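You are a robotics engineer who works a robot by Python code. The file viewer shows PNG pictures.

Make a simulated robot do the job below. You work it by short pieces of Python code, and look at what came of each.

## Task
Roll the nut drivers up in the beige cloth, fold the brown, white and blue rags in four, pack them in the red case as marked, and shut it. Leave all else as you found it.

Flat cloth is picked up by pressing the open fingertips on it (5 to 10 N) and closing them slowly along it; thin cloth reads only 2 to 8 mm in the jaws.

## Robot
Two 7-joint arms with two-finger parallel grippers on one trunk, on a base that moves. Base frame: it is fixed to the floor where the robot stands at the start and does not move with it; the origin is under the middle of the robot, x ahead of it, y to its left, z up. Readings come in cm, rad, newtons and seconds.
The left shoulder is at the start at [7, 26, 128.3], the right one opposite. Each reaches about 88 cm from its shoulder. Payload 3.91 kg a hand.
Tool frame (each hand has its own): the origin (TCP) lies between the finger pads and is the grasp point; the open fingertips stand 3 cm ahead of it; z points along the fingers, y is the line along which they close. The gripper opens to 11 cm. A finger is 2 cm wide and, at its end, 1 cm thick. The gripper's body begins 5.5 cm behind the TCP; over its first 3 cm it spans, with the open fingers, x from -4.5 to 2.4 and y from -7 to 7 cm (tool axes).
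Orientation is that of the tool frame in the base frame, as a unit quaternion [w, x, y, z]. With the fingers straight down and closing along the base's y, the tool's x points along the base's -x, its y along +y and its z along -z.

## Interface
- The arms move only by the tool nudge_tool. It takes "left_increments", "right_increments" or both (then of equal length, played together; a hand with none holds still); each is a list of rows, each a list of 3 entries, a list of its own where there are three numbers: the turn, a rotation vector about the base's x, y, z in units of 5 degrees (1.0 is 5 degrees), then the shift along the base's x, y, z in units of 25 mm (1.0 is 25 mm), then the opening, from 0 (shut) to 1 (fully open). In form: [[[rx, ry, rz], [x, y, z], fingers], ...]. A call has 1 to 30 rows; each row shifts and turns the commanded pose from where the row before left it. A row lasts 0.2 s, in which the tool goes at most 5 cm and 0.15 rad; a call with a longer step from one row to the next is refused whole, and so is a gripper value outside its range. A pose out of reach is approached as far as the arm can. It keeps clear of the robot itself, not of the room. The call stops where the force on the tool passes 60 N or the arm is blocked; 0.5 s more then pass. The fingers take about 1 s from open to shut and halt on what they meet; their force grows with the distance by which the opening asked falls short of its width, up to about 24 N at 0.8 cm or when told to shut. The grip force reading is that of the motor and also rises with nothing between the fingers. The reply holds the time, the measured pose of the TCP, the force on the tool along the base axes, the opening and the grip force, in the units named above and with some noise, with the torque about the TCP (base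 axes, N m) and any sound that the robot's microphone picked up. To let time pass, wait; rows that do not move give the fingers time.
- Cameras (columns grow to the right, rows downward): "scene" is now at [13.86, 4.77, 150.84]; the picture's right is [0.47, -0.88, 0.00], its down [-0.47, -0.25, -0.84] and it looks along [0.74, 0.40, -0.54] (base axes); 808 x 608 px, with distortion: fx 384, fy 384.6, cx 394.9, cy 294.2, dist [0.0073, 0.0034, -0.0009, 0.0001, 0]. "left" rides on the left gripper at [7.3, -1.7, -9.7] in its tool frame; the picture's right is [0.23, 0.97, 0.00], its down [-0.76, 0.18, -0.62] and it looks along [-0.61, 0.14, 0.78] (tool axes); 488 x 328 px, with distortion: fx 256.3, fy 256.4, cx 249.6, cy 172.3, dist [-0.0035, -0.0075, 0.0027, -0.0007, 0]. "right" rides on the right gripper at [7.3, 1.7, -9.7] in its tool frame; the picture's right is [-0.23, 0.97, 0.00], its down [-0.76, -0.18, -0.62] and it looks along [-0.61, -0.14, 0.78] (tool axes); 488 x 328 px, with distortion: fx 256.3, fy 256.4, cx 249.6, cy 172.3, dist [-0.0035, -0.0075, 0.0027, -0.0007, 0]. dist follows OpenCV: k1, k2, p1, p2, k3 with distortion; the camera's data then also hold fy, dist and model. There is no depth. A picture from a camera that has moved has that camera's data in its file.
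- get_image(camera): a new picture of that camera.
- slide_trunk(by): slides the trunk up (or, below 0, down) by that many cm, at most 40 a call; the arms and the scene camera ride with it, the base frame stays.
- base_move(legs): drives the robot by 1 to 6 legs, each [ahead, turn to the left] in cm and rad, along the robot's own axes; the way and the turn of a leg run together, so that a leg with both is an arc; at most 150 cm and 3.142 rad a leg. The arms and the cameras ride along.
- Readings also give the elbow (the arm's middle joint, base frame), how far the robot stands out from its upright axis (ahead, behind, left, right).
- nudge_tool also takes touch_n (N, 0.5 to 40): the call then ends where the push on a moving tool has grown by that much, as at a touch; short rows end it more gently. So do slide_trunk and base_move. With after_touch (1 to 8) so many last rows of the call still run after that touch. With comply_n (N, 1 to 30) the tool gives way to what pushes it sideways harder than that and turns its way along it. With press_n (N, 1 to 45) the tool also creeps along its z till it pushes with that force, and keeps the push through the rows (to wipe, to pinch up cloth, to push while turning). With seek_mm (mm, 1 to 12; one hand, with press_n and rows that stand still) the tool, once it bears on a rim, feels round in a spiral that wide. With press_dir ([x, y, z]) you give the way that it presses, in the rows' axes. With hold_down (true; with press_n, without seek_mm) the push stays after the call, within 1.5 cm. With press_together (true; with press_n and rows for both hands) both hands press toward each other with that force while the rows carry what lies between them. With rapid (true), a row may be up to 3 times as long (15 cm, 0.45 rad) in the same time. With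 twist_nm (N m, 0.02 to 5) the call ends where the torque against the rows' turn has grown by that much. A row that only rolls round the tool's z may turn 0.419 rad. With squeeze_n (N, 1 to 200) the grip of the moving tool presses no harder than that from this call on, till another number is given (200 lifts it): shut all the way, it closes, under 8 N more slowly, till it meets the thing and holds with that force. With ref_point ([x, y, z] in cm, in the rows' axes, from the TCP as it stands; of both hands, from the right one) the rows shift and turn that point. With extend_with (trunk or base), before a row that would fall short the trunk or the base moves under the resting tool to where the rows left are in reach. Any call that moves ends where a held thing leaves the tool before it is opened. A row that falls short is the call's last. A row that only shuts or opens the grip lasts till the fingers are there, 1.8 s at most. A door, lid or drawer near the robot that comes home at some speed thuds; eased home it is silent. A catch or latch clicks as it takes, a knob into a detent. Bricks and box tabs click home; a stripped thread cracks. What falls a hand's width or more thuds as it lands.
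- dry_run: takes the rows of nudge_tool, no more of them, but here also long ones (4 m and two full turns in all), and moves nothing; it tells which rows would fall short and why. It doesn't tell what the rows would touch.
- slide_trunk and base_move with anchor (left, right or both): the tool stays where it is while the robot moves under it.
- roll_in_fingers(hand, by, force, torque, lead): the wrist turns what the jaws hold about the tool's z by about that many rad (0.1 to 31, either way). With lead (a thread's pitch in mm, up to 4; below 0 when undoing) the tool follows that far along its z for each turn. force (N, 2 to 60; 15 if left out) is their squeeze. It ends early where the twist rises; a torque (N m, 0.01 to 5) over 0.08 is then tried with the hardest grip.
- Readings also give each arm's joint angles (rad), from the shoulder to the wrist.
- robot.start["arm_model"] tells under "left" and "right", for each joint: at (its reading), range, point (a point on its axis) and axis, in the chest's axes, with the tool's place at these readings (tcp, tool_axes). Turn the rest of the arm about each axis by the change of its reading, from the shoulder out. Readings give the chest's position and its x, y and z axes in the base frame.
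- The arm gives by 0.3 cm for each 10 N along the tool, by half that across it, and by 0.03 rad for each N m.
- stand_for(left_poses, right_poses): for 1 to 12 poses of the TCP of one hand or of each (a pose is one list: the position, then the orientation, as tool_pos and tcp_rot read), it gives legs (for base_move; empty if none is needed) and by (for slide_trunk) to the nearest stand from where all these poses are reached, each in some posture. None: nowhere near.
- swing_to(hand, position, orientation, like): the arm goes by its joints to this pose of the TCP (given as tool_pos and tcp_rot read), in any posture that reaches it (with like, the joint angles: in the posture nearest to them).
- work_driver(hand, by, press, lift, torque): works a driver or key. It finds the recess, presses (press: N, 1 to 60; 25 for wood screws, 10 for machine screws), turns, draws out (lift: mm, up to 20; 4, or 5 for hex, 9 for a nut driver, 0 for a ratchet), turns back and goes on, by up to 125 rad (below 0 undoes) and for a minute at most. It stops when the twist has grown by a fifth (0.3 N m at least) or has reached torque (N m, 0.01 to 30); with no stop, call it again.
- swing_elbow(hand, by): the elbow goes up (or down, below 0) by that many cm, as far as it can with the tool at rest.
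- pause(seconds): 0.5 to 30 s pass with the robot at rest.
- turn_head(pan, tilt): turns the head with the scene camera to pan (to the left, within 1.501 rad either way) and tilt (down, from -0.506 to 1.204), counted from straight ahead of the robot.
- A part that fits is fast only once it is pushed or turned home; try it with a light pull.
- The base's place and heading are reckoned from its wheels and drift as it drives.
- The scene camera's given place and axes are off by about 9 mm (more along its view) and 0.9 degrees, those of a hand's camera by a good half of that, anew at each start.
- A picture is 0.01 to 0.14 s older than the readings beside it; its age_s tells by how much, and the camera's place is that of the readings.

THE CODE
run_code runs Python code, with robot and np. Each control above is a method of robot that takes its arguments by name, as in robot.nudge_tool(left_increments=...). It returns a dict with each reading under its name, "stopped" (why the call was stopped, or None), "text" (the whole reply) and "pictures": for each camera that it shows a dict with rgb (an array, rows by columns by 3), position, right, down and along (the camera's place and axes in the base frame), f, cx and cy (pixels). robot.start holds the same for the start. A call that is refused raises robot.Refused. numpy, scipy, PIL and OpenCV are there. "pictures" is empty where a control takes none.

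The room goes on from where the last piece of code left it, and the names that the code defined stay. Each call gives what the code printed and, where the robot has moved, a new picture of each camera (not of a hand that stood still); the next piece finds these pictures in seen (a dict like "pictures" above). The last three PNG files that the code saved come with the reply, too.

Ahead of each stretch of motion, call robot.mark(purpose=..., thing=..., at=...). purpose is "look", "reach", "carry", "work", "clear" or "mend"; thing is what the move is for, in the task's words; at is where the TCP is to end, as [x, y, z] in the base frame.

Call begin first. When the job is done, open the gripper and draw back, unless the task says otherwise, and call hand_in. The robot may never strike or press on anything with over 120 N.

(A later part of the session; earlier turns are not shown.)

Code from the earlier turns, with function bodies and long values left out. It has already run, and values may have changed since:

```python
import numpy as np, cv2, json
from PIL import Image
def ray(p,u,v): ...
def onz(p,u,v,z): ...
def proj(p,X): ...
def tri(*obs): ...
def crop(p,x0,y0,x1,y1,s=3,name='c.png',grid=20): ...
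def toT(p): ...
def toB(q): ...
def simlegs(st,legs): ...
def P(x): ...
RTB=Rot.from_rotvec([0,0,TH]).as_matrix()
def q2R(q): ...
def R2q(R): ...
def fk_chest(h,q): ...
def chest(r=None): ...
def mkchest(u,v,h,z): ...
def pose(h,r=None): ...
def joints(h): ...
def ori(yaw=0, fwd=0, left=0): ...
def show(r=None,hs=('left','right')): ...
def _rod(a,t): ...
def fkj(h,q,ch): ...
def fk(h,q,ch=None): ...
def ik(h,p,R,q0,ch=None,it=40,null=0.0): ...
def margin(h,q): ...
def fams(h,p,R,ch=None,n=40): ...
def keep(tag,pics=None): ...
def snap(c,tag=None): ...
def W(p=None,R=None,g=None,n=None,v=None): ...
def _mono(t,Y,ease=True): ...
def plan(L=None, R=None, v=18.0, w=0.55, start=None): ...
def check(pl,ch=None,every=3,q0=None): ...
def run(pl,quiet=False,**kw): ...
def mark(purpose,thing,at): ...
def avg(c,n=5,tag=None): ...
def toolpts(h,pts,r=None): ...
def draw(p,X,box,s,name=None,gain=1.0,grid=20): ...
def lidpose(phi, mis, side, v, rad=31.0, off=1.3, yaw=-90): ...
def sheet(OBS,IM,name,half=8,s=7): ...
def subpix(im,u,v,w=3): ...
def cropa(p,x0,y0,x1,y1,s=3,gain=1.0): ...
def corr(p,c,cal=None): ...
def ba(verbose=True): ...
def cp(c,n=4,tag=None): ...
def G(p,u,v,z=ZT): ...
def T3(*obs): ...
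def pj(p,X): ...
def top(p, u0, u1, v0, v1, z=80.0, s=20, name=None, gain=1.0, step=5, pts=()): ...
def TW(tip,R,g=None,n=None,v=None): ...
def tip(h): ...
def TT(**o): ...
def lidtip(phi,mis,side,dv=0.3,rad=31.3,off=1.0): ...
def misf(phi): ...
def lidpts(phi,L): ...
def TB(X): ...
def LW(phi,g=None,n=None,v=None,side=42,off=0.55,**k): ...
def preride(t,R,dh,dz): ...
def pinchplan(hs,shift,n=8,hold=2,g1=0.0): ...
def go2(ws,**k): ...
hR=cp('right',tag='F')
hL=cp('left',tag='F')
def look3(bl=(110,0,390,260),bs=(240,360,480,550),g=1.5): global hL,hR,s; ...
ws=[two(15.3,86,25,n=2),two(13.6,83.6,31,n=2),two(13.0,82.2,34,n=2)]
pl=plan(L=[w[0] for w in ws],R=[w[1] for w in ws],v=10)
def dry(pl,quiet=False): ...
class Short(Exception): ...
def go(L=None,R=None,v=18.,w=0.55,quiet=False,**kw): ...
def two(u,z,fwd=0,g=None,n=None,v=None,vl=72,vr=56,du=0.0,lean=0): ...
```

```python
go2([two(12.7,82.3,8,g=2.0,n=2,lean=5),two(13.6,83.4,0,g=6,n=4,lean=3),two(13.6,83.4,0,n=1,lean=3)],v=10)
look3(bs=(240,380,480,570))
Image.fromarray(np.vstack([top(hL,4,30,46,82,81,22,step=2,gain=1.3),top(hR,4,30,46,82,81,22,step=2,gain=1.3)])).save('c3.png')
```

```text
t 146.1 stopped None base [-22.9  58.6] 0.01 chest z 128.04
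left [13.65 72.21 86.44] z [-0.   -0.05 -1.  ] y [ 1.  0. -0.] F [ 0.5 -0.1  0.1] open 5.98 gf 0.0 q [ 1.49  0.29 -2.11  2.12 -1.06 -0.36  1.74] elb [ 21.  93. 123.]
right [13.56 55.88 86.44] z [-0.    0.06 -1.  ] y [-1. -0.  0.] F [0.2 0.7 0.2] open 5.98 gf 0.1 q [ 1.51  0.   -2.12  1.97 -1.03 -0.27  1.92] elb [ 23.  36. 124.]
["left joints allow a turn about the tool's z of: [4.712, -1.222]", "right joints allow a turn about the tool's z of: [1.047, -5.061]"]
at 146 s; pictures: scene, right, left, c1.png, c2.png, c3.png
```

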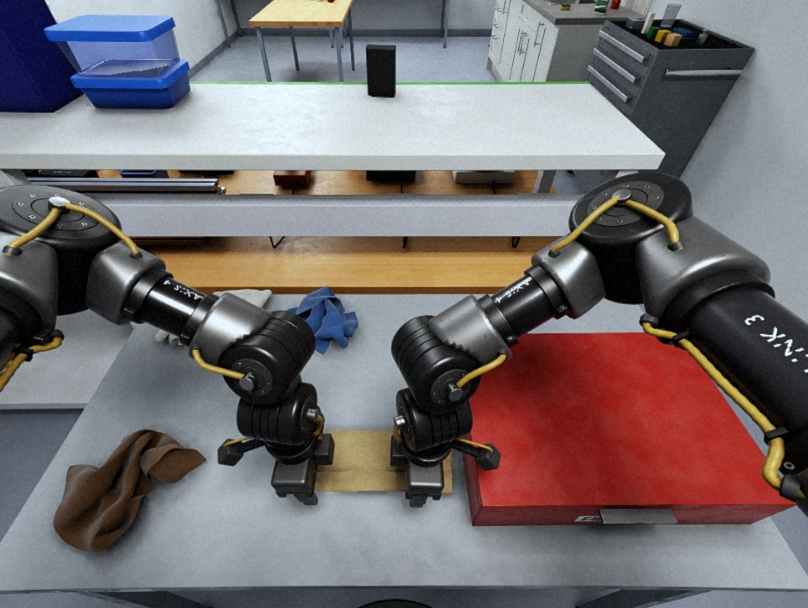

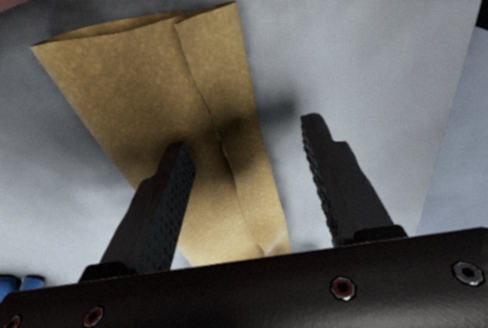

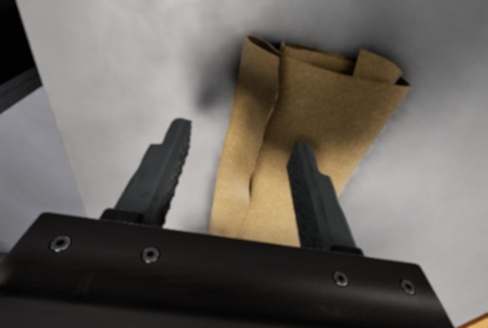

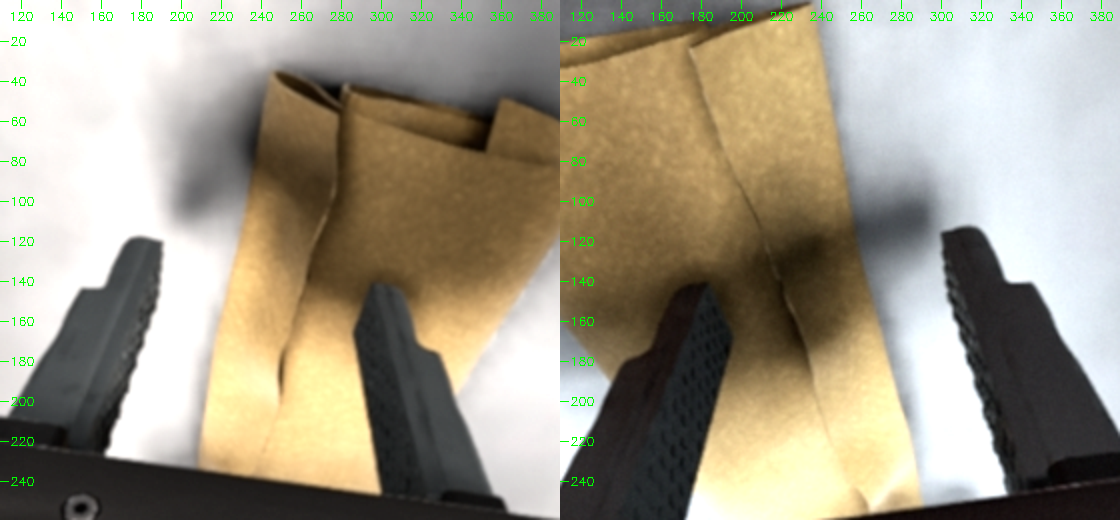

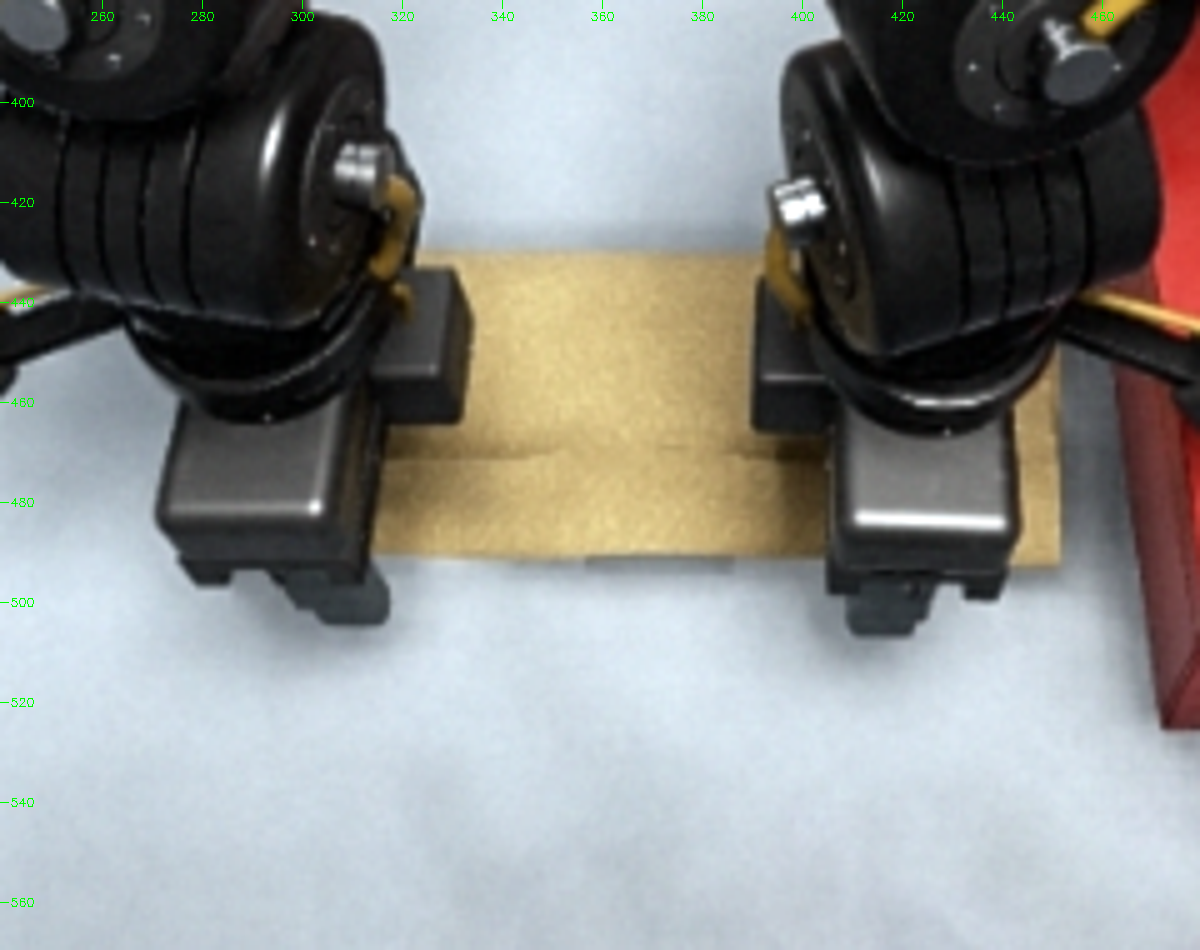

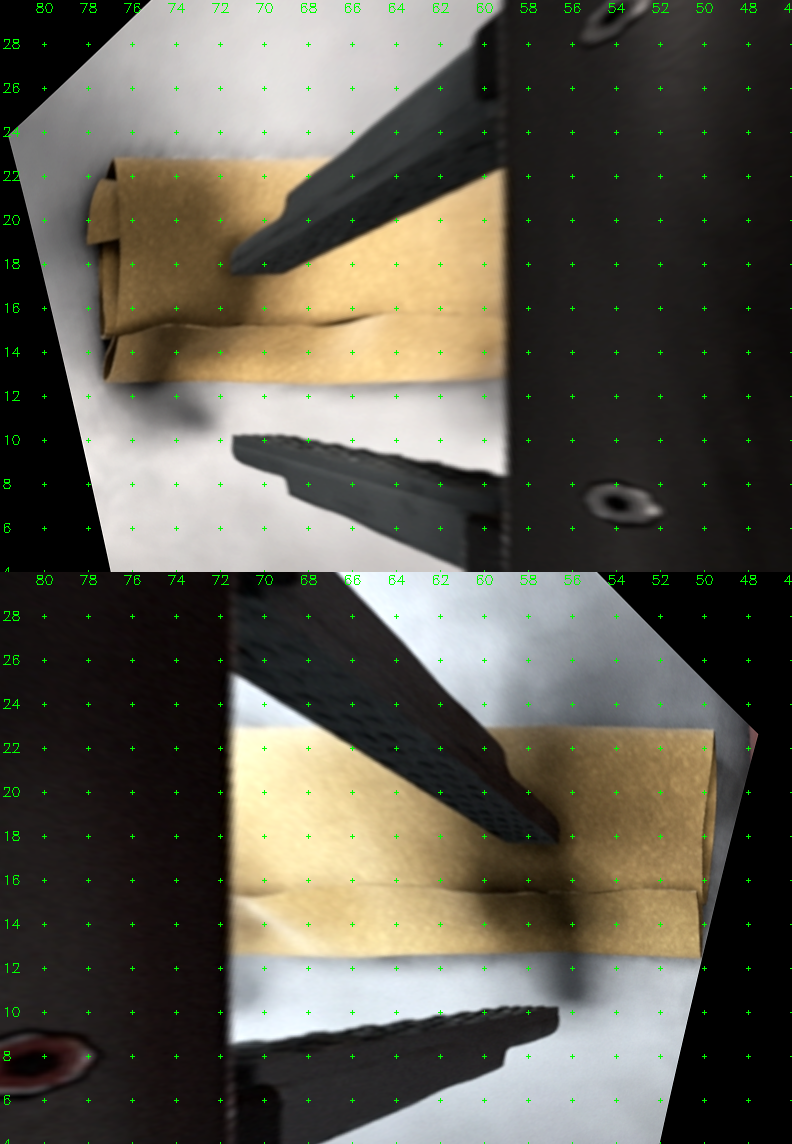

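```python
go2([two(13.3,82.35,0,n=2,lean=1),two(11.7,82.15,0,n=3,lean=1),two(10.3,81.5,0,n=3,lean=1),two(9.2,80.7,0,n=3,lean=1),two(6.3,80.45,0,n=4,lean=1),two(5.8,84.5,0,n=3,lean=2)],v=10)
look3(bs=(240,380,480,570))
Image.fromarray(np.vstack([top(hL,2,28,46,82,80.6,22,step=2,gain=1.3),top(hR,2,28,46,82,80.6,22,step=2,gain=1.3)])).save('c3.png')
```

```text
t 150.1 stopped None base [-22.9  58.6] 0.01 chest z 128.09
left [ 5.78 72.04 87.49] z [ 0.01 -0.03 -1.  ] y [1.   0.   0.01] F [0.5 0.1 0.1] open 5.98 gf 0.0 q [ 1.45  0.15 -2.15  2.36 -1.18 -0.52  2.13] elb [ 22.  88. 122.]
right [ 5.83 55.8  87.41] z [ 0.    0.03 -1.  ] y [-1.  0. -0.] F [0.3 0.4 0.1] open 5.98 gf 0.1 q [ 1.5  -0.13 -2.13  2.17 -1.11 -0.38  2.25] elb [ 22.  41. 124.]
["left joints allow a turn about the tool's z of: [5.061, -0.873]", "right joints allow a turn about the tool's z of: [0.698, -5.236]"]
at 150 s; pictures: scene, right, left, c1.png, c2.png, c3.png
```

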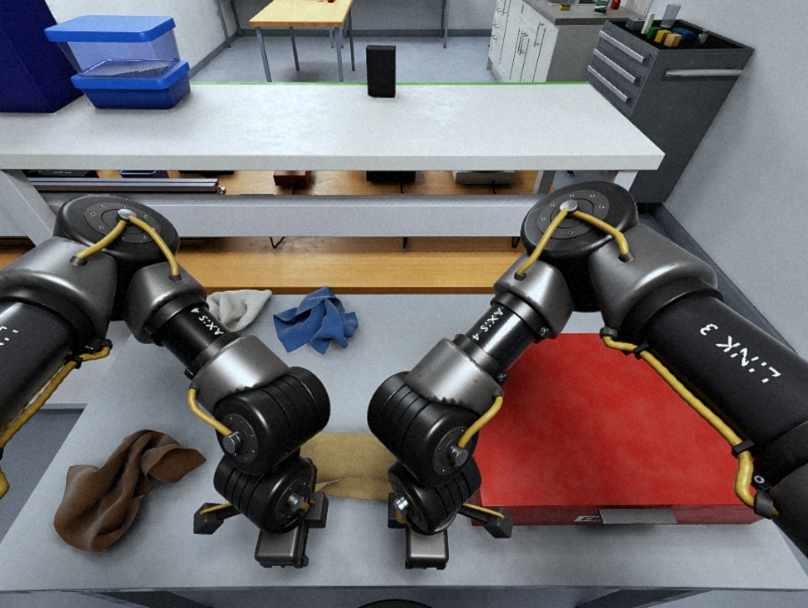

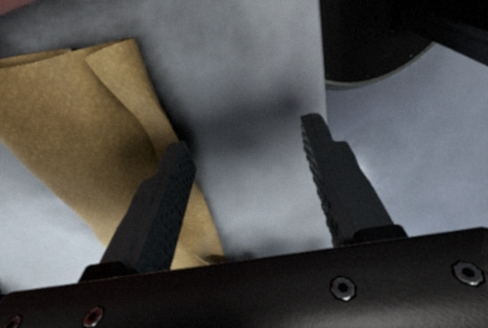

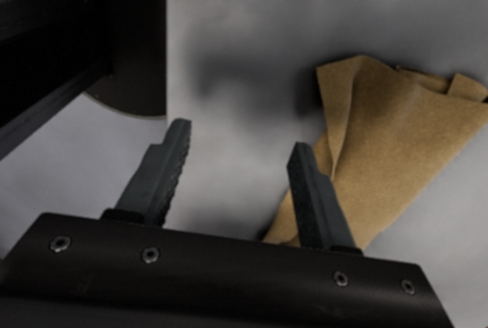

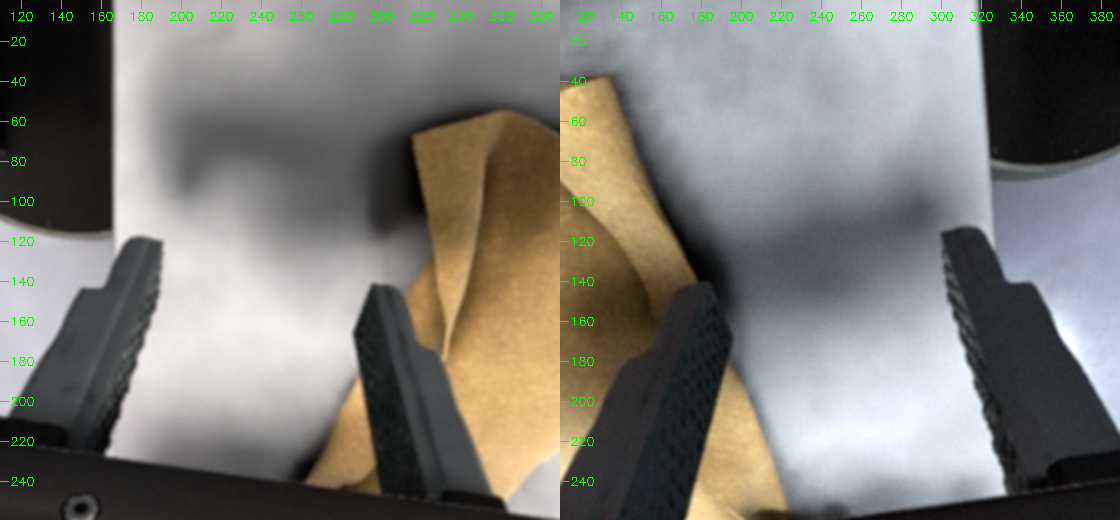

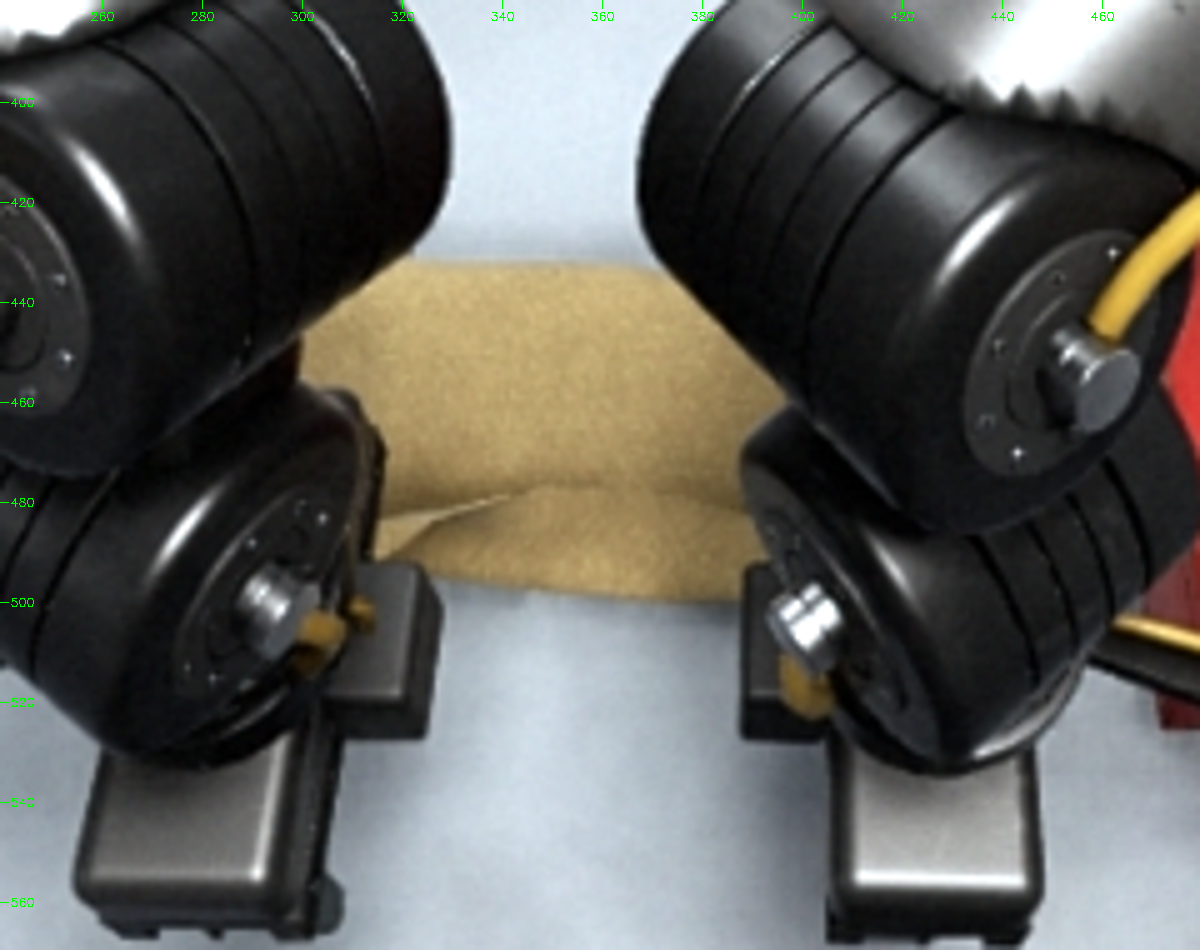

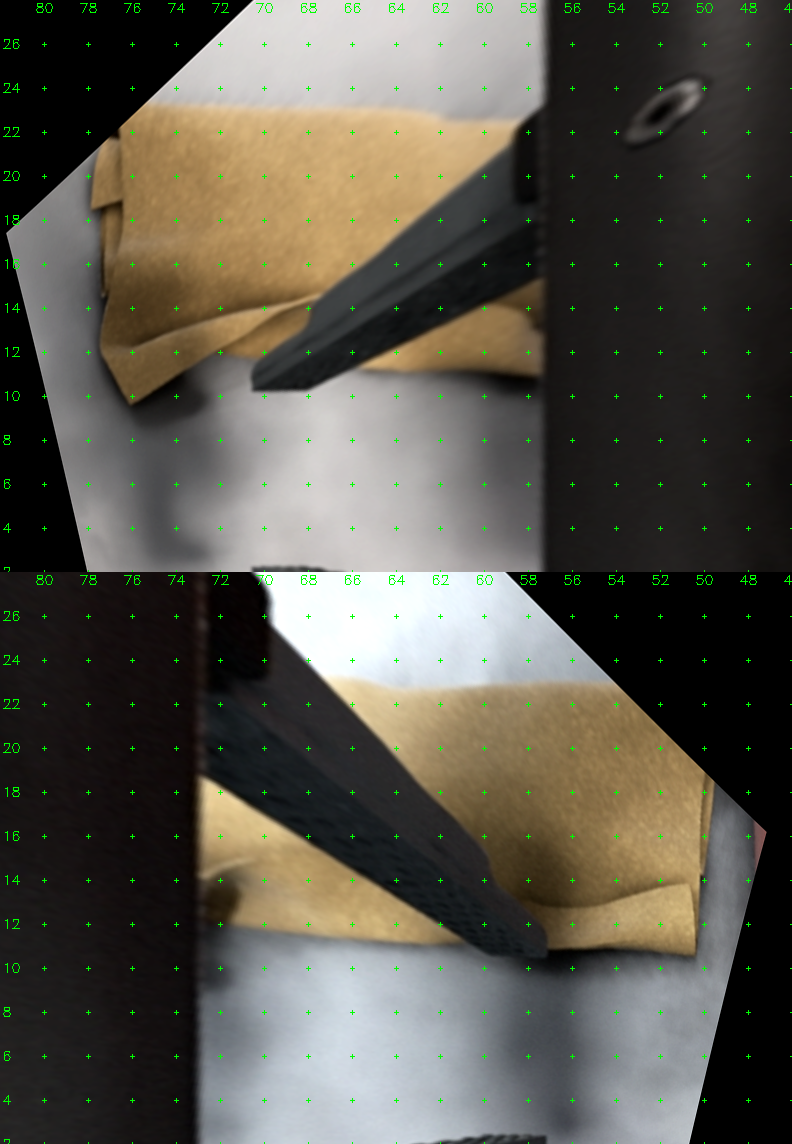

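```python
RLa=ori(270,-4,-4);RRa=ori(-270,-4,4)
go(L=[TW([11.2,69.5,84],RLa,3.4,n=3),TW([11.35,69,80.75],RLa,n=3)],R=[TW([10.6,56,84],RRa,3.4,n=3),TW([10.75,56,80.75],RRa,n=3)],v=10,quiet=True)
pl=plan(L=[W(n=2),TW(tip('left')+[-5,0,0],RLa,n=8)],R=[W(n=2),TW(tip('right')+[-5,0,0],RRa,n=8)])
assert dry(pl,True)
r=run(pl,press_n=3)
go(L=[TW([7,72,86],ori(270,0,-4),n=3)],R=[TW([7,56,86],ori(-270,0,4),n=3)],v=12,quiet=True)
hR=cp('right');hL=cp('left')
Image.fromarray(np.hstack([top(hL,2,28,46,82,80.4,16,step=2,gain=1.3),top(hR,2,28,46,82,80.4,16,step=2,gain=1.3)])).save('c1.png')
```

```text
t 154.5 stopped None base [-22.9  58.6] 0.01 chest z 127.95
left [ 6.57 69.16 83.52] z [-0.07 -0.07 -1.  ] y [ 1.   -0.01 -0.07] F [ 1.  -0.1  1.1] open 3.45 gf 0.5 q [ 1.35  0.18 -2.12  2.17 -1.09 -0.46  1.89] elb [ 21.  89. 118.]
right [ 5.9  55.84 83.41] z [-0.07  0.07 -1.  ] y [-1.   -0.    0.07] F [0.7 1.  1.4] open 3.39 gf 0.6 q [ 1.38 -0.04 -2.14  2.06 -1.04 -0.4   2.04] elb [ 22.  37. 119.]
["left joints allow a turn about the tool's z of: [4.887, -1.047]", "right joints allow a turn about the tool's z of: [1.047, -5.061]"]
at 156 s; pictures: scene, right, left, c1.png
```

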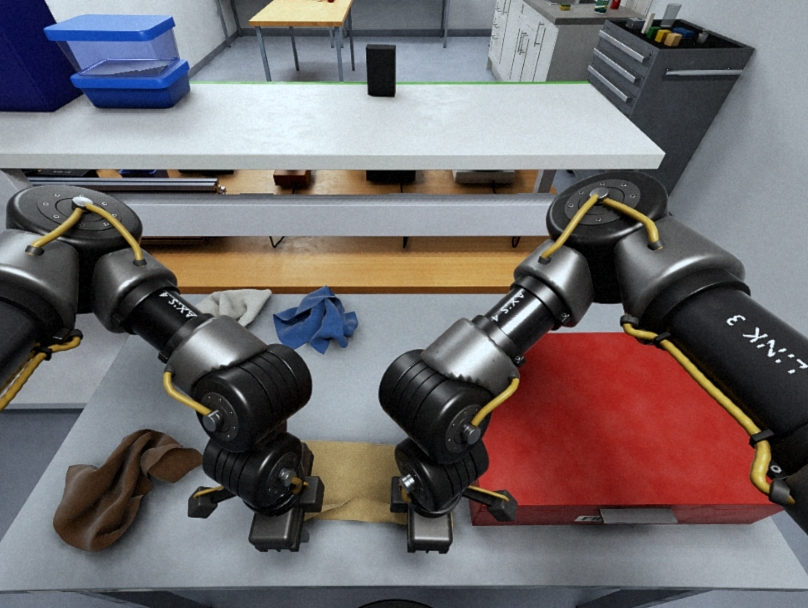

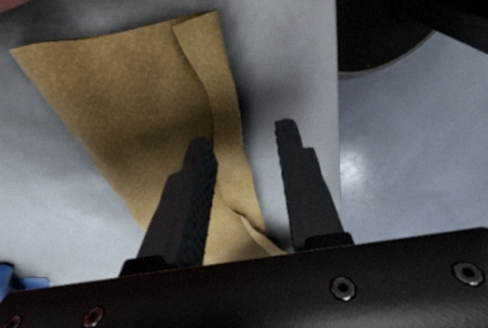

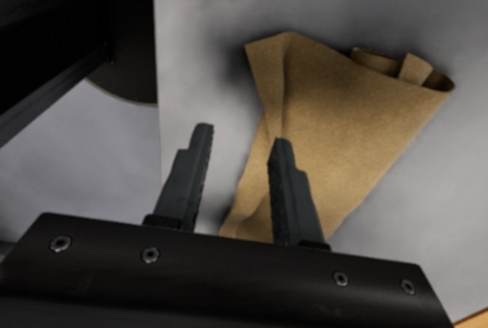

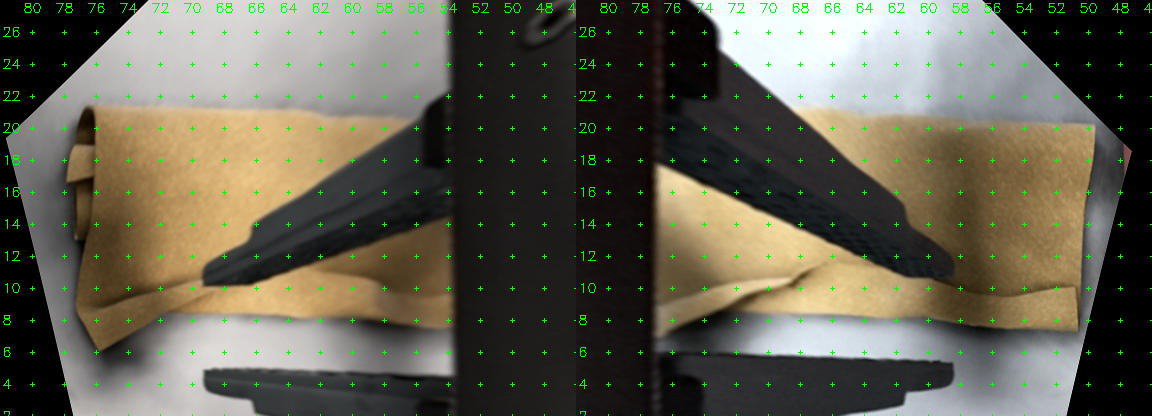

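```python
RLb=ori(270,0,-10);RRb=ori(-270,0,10)
mark("reach","the roll of nut drivers",[16.4,57.5,83.6])
go(L=[TW([13.5,70.5,86.5],ori(270,0,-8),8.5,n=4),TW([16.6,69.5,84.5],RLb,9.8,n=3)],R=[TW([13.3,57,86.5],ori(-270,0,8),8.5,n=4),TW([16.2,58,84.5],RRb,9.8,n=3)],v=12)
hR=cp('right');hL=cp('left');s=cp('scene')
Image.fromarray(np.hstack([top(hL,4,26,46,82,81.2,16,step=2,gain=1.5),top(hR,4,26,46,82,81.2,16,step=2,gain=1.5)])).save('c1.png')
```

```text
t 157.5 stopped None base [-22.9  58.6] 0.01 chest z 128.0
left [16.6  70.07 87.4 ] z [-0.   -0.17 -0.98] y [ 1.  0. -0.] F [ 0.2 -0.3  0. ] open 9.79 gf 0.1 q [ 1.46  0.36 -2.02  2.05 -0.99 -0.31  1.58] elb [ 20.  96. 123.]
right [16.13 57.56 87.47] z [-0.    0.17 -0.99] y [-1. -0.  0.] F [0.3 1.  0.7] open 9.77 gf 0.0 q [ 1.49  0.08 -2.04  1.93 -0.97 -0.27  1.78] elb [ 23.  33. 124.]
["left joints allow a turn about the tool's z of: [4.712, -1.396]", "right joints allow a turn about the tool's z of: [1.222, -4.887]"]
at 158 s; pictures: scene, right, left, c1.png
```

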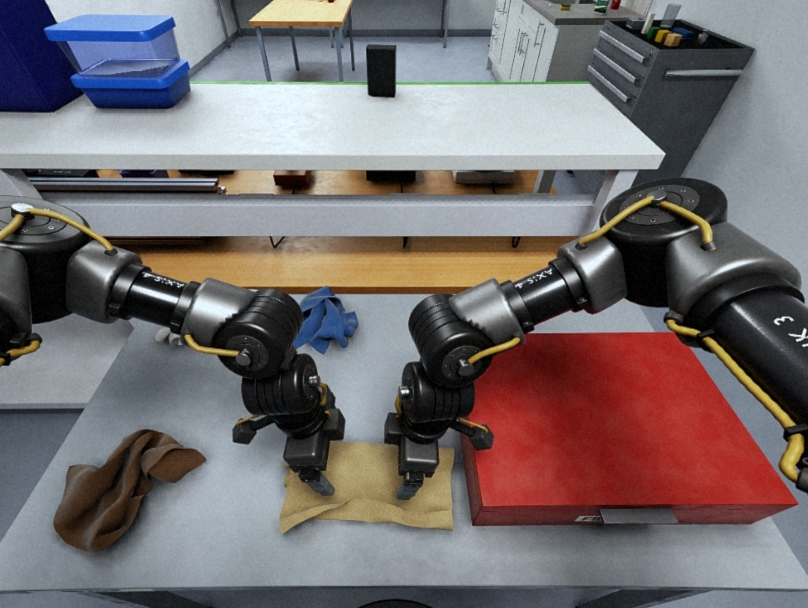

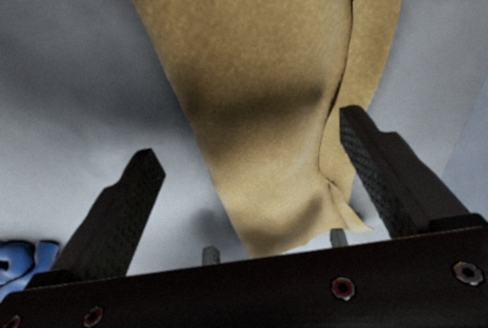

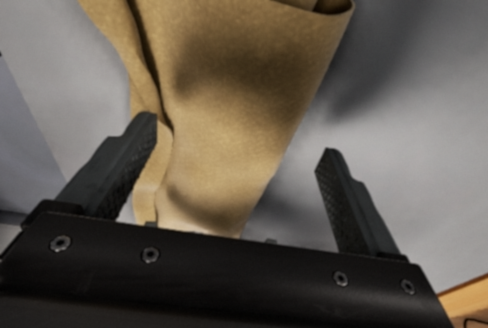

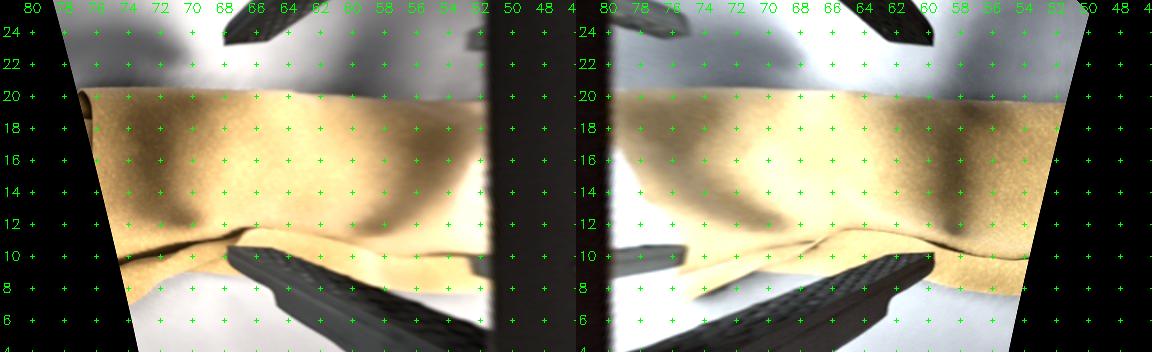

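```python
go(L=[TW([16.7,69.5,80.7],RLb,n=4)],R=[TW([16.3,58,80.7],RRb,n=4)],v=8)
mark("work","the roll of nut drivers",[17,57.5,92])
r=go(L=[W(g=6.6,n=4),W(g=0,n=4)],R=[W(g=6.6,n=4),W(g=0,n=4)])
r=go(L=[W(n=2)],R=[W(n=2)])
```

```text
t 158.8 stopped None base [-22.9  58.6] 0.01 chest z 128.0
left [16.72 69.94 83.68] z [ 0.   -0.17 -0.98] y [ 1. -0.  0.] F [ 0.3 -0.1  0. ] open 9.79 gf 0.0 q [ 1.38  0.35 -2.04  1.96 -0.95 -0.36  1.49] elb [ 20.  96. 120.]
right [16.36 57.44 83.61] z [-0.    0.18 -0.98] y [-1. -0. -0.] F [0.3 0.9 0.6] open 9.77 gf 0.0 q [ 1.41  0.09 -2.08  1.84 -0.92 -0.31  1.68] elb [ 22.  32. 120.]
["left joints allow a turn about the tool's z of: [4.538, -1.571]", "right joints allow a turn about the tool's z of: [1.396, -4.887]"]
t 162.6 stopped None base [-22.9  58.6] 0.01 chest z 128.0
left [16.75 69.95 83.76] z [ 0.01 -0.17 -0.98] y [1.   0.   0.01] F [ 2.1 -0.   3.2] open 4.47 gf 23.4 q [ 1.38  0.35 -2.04  1.97 -0.95 -0.37  1.5 ] elb [ 20.  96. 120.]
right [16.2  57.44 83.68] z [-0.    0.18 -0.98] y [-1.   -0.01  0.  ] F [-1.9  1.1  0.8] open 4.27 gf 21.7 q [ 1.41  0.09 -2.07  1.84 -0.92 -0.31  1.68] elb [ 22.  33. 120.]
["left joints allow a turn about the tool's z of: [4.538, -1.571]", "right joints allow a turn about the tool's z of: [1.396, -4.887]"]
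t 163.1 stopped None base [-22.9  58.6] 0.01 chest z 128.0
left [16.76 69.95 83.76] z [ 0.01 -0.17 -0.98] y [1.   0.   0.01] F [ 1.9 -0.3  3. ] open 4.47 gf 24.0 q [ 1.38  0.35 -2.04  1.97 -0.95 -0.37  1.5 ] elb [ 20.  96. 120.]
right [16.21 57.44 83.68] z [-0.    0.18 -0.98] y [-1.   -0.01  0.  ] F [-2.3  1.1  0.6] open 4.27 gf 21.5 q [ 1.41  0.09 -2.07  1.84 -0.92 -0.31  1.68] elb [ 22.  33. 120.]
["left joints allow a turn about the tool's z of: [4.538, -1.571]", "right joints allow a turn about the tool's z of: [1.396, -4.887]"]
at 163 s; pictures: scene, right, left
```

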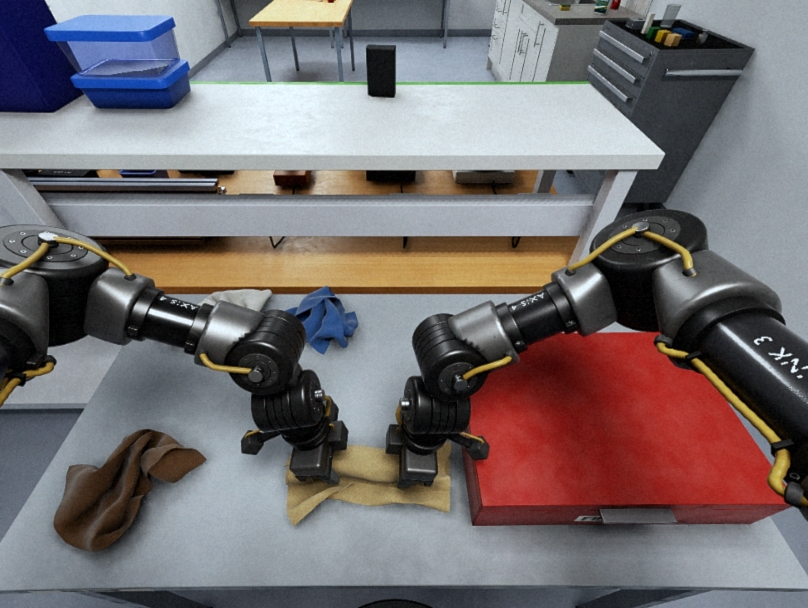

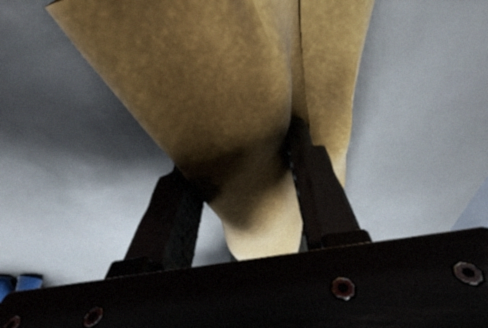

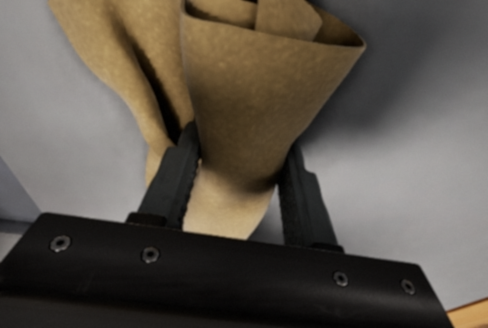

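```python
go(L=[TW([17.2,69.5,83],RLb,n=3),TW([20,69.5,89],RLb,n=4)],R=[TW([16.9,58,83],RRb,n=3),TW([19.8,58,89],RRb,n=4)],v=10)
hR=cp('right');hL=cp('left');s=cp('scene')
draw(s,[],(260,380,480,500),5,'c1.png',1.3);
```

```text
t 167.4 stopped stopped in row 7 (left hand): the held thing left the tool; the commanded pose is now the measured one base [-22.9  58.6] 0.01 chest z 128.04
left [19.56 70.05 91.14] z [-0.01 -0.17 -0.98] y [ 1.   -0.   -0.01] F [ 0.3 -0.  -0.1] open 0.0 gf 18.8 q [ 1.55  0.37 -1.98  2.02 -1.03 -0.19  1.57] elb [ 20.  96. 126.]
right [19.58 57.47 91.22] z [ 0.01  0.18 -0.98] y [-1.    0.01 -0.  ] F [0.2 1.1 0.4] open 0.0 gf 18.9 q [ 1.58  0.12 -1.99  1.89 -0.99 -0.16  1.75] elb [ 23.  32. 127.]
["left joints allow a turn about the tool's z of: [4.712, -1.396]", "right joints allow a turn about the tool's z of: [1.222, -4.887]", 'stopped in row 7 (left hand): the held thing left the tool; the commanded pose is now the measured one']
t 167.4 stopped stopped in row 7 (left hand): the held thing left the tool; the commanded pose is now the measured one base [-22.9  58.6] 0.01 chest z 128.04
left [19.56 70.05 91.14] z [-0.01 -0.17 -0.98] y [ 1.   -0.   -0.01] F [ 0.3 -0.  -0.1] open 0.0 gf 18.8 q [ 1.55  0.37 -1.98  2.02 -1.03 -0.19  1.57] elb [ 20.  96. 126.]
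right [19.58 57.47 91.22] z [ 0.01  0.18 -0.98] y [-1.    0.01 -0.  ] F [0.2 1.1 0.4] open 0.0 gf 18.9 q [ 1.58  0.12 -1.99  1.89 -0.99 -0.16  1.75] elb [ 23.  32. 127.]
["left joints allow a turn about the tool's z of: [4.712, -1.396]", "right joints allow a turn about the tool's z of: [1.222, -4.887]", 'stopped in row 7 (left hand): the held thing left the tool; the commanded pose is now the measured one']
Traceback (most recent call last):
  File "code71", line 2, in <module>
    go(L=[TW([17.2,69.5,83],RLb,n=3),TW([20,69.5,89],RLb,n=4)],R=[TW([16.9,58,83],RRb,n=3),TW([19.8,58,89],RRb,n=4)],v=10)
    ~~^^^^^^^^^^^^^^^^^^^^^^^^^^^^^^^^^^^^^^^^^^^^^^^^^^^^^^^^^^^^^^^^^^^^^^^^^^^^^^^^^^^^^^^^^^^^^^^^^^^^^^^^^^^^^^^^^^^^
  File "code65", line 15, in go
    if r['stopped'] or 'out of reach' in r['text']: show();raise Short('stopped')
                                                           ^^^^^^^^^^^^^^^^^^^^^^
Short: stopped
at 167 s; pictures: scene, right, left
```

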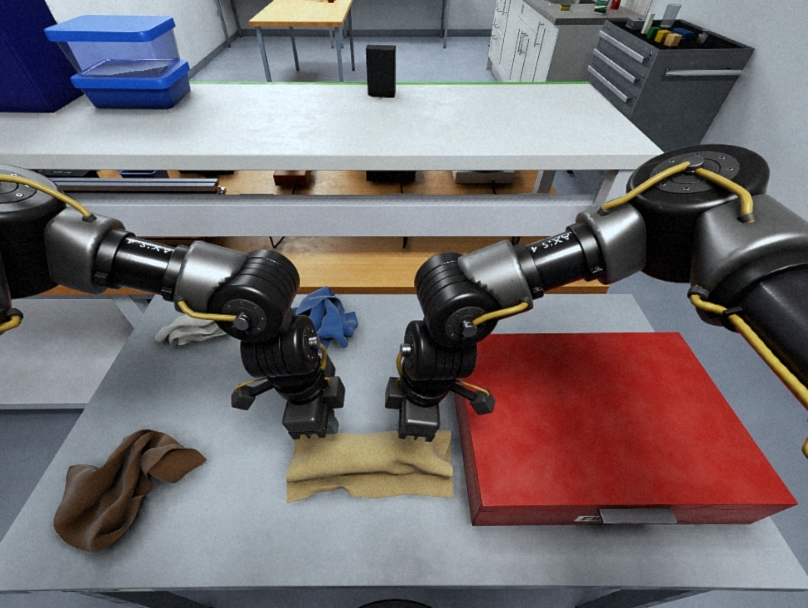

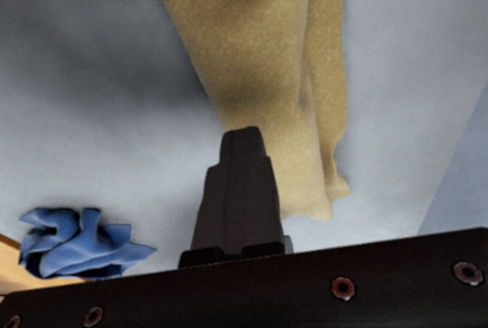

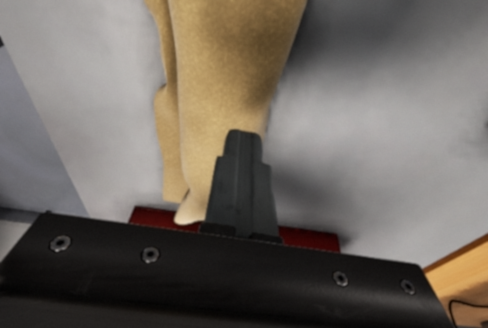

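```python
hR=cp('right');hL=cp('left');s=cp('scene')
draw(s,[],(270,410,470,520),6,'c1.png',1.3);
Image.fromarray(np.hstack([top(hL,6,28,46,82,81.2,16,step=2,gain=1.3),top(hR,6,28,46,82,81.2,16,step=2,gain=1.3)])).save('c2.png')
```

```text
at 167 s; pictures: c1.png, c2.png
```

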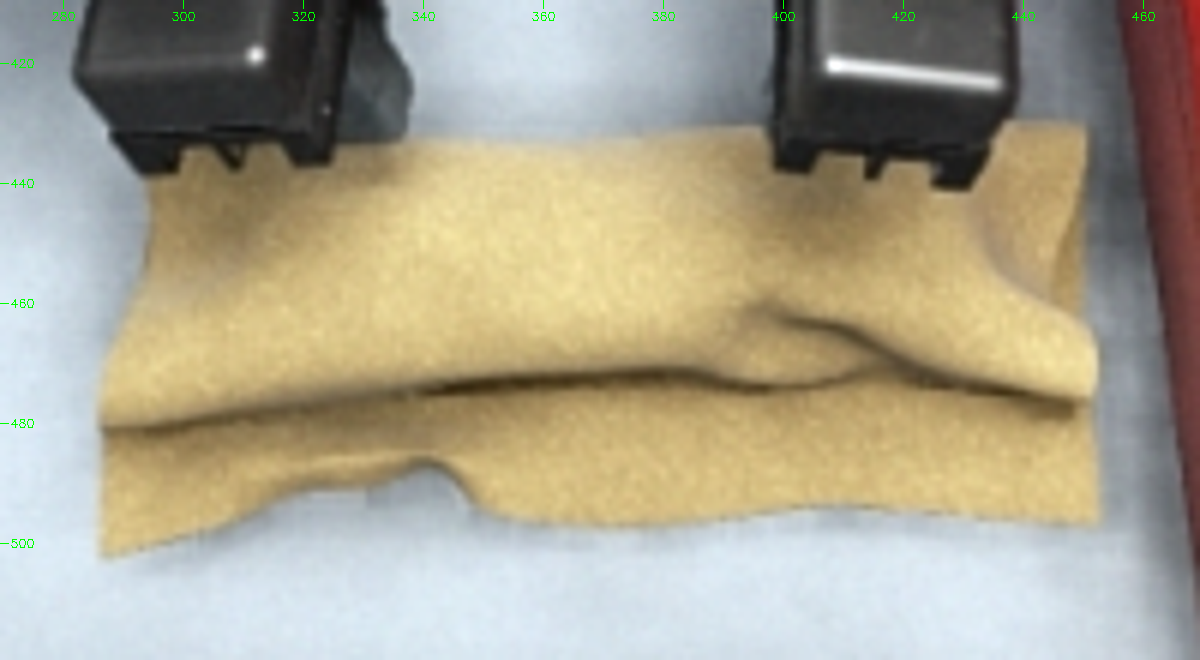

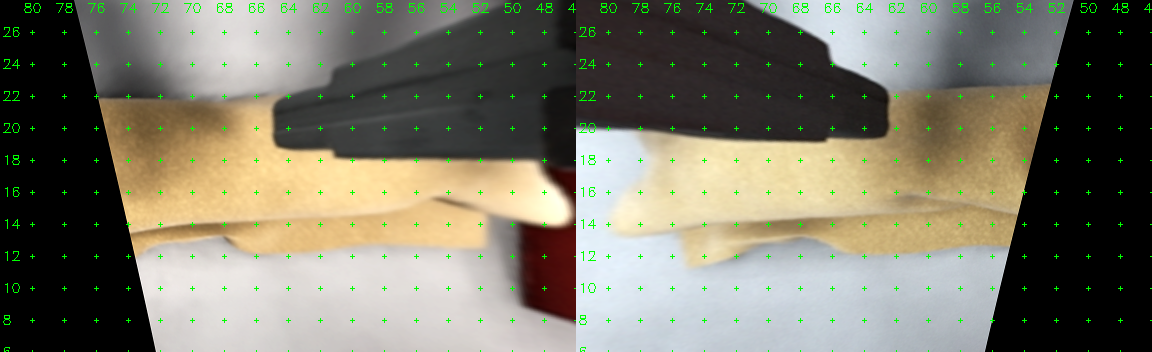

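```python
for n,(u,v) in dict(cL=(286.5,502),e72=(312,492),e62=(380,497),e57=(415,494),cR=(452,497),farR=(450,430),far=(360,433)).items(): print(n,G(s,u,v,80.2 if n[0]!='f' else 81.5))
print('bulge R end',T3((s,452,474),(hL,174,221)),'bulge L end',T3((s,287,479),(hR,332,217)))
print('tail R corner',T3((s,452,497),(hL,164,202)),'tail L corner',T3((s,286.5,502),(hR,352,194)))
Image.fromarray(np.hstack([draw(hL,[],(130,130,290,240),4,gain=1.2),draw(hR,[],(230,130,390,240),4,gain=1.2)])).save('c1.png')
```

```text
cL [10.83 76.67 80.2 ]
e72 [12.37 72.82 80.2 ]
e62 [11.78 61.67 80.2 ]
e57 [12.32 55.98 80.2 ]
cR [11.96 49.99 80.2 ]
farR [22.65 49.53 81.5 ]
far [21.84 65.63 81.5 ]
bulge R end (array([14.44, 50.09, 83.04]), [0.09, 0.09]) bulge L end (array([13.6 , 76.71, 82.73]), [0.13, 0.13])
tail R corner (array([12.19, 49.9 , 80.2 ]), [0.23, 0.23]) tail L corner (array([10.75, 76.62, 80.23]), [0.08, 0.08])
at 167 s; pictures: c1.png
```

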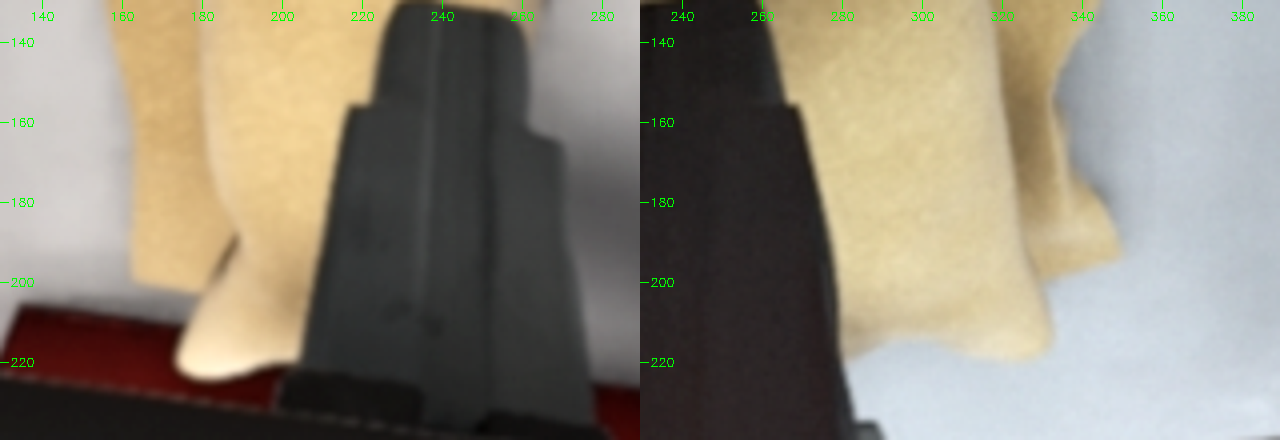

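```python
mark("mend","the roll of nut drivers",[26,57.5,85.5])
RLb=ori(270,0,-6);RRb=ori(-270,0,6)
go(L=[TW([17,70,84.6],RLb,1.5,n=3)],R=[TW([17.3,57.5,84.6],RRb,1.5,n=3)],v=10,quiet=True)
pl=plan(L=[TW([17,70,82.2],RLb,n=6)],R=[TW([17.3,57.5,82.2],RRb,n=6)]);r=run(pl,touch_n=2)
```

```text
t 169.5 stopped stopped in row 3 (left hand): the force on the tool changed by as much as was asked; the commanded pose now lies on the row's line, as far along as the tool got base [-22.9  58.6] 0.01 chest z 128.02
left [17.08 70.37 87.33] z [-0.   -0.11 -0.99] y [ 1. -0.  0.] F [0.3 0.1 1.4] open 1.5 gf 0.1 q [ 1.48  0.32 -2.02  2.02 -1.06 -0.29  1.62] elb [ 21.  94. 123.]
right [17.39 57.26 87.35] z [ 0.    0.1  -0.99] y [-1.  0. -0.] F [0.4 0.7 1.2] open 1.47 gf 0.0 q [ 1.5   0.04 -2.04  1.87 -1.03 -0.22  1.78] elb [ 23.  34. 124.]
["left joints allow a turn about the tool's z of: [4.712, -1.396]", "right joints allow a turn about the tool's z of: [1.222, -4.887]", "stopped in row 3 (left hand): the force on the tool changed by as much as was asked; the commanded pose now lies on the row's line, as far along as the tool got"]
at 170 s; pictures: scene, right, left
```

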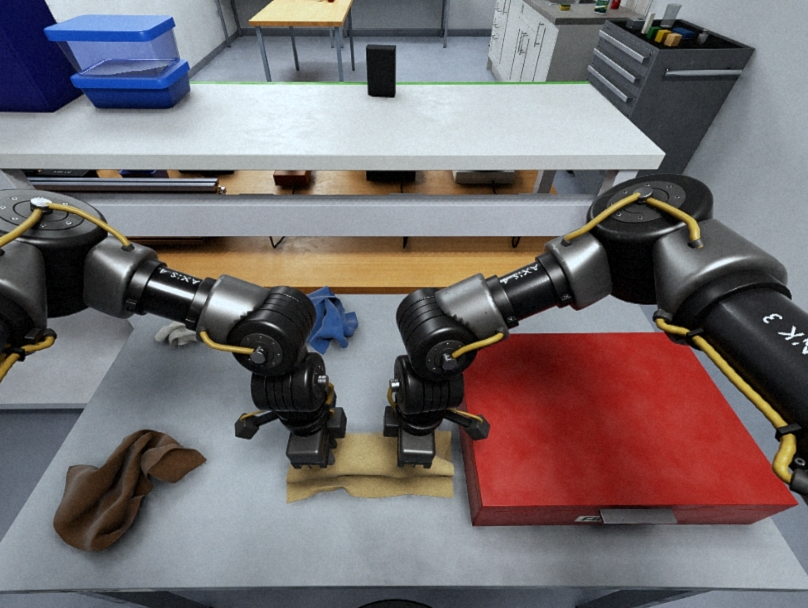

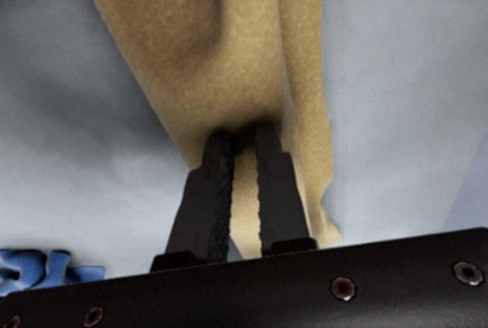

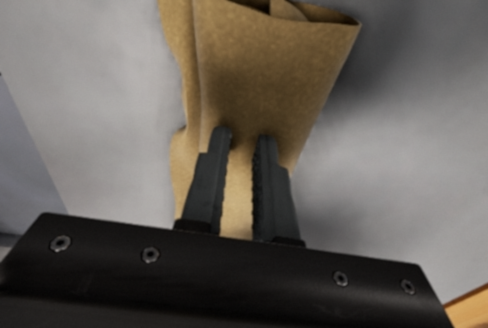

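```python
pl=plan(L=[TW(tip('left')+[7.5,0,0],RLb,n=16)],R=[TW(tip('right')+[7.2,0,0],RRb,n=16)]);assert dry(pl,True)
r=run(pl,press_n=2.5)
hR=cp('right');hL=cp('left');s=cp('scene')
draw(s,[],(270,390,470,510),5,'c1.png',1.3);
```

```text
t 173.3 stopped None base [-22.9  58.6] 0.01 chest z 128.04
left [24.49 70.28 86.36] z [-0.   -0.11 -0.99] y [ 1. -0. -0.] F [ 0.4 -0.2  0. ] open 1.5 gf 0.0 q [ 1.47  0.3  -2.    1.74 -1.03 -0.15  1.39] elb [ 21.  94. 123.]
right [24.46 57.36 86.31] z [-0.    0.1  -0.99] y [-1.  0.  0.] F [0.2 0.6 0.4] open 1.47 gf 0.2 q [ 1.49  0.05 -2.04  1.6  -0.99 -0.08  1.54] elb [ 23.  34. 124.]
["left joints allow a turn about the tool's z of: [4.538, -1.745]", "right joints allow a turn about the tool's z of: [1.571, -4.712]"]
at 173 s; pictures: scene, right, left, c1.png
```

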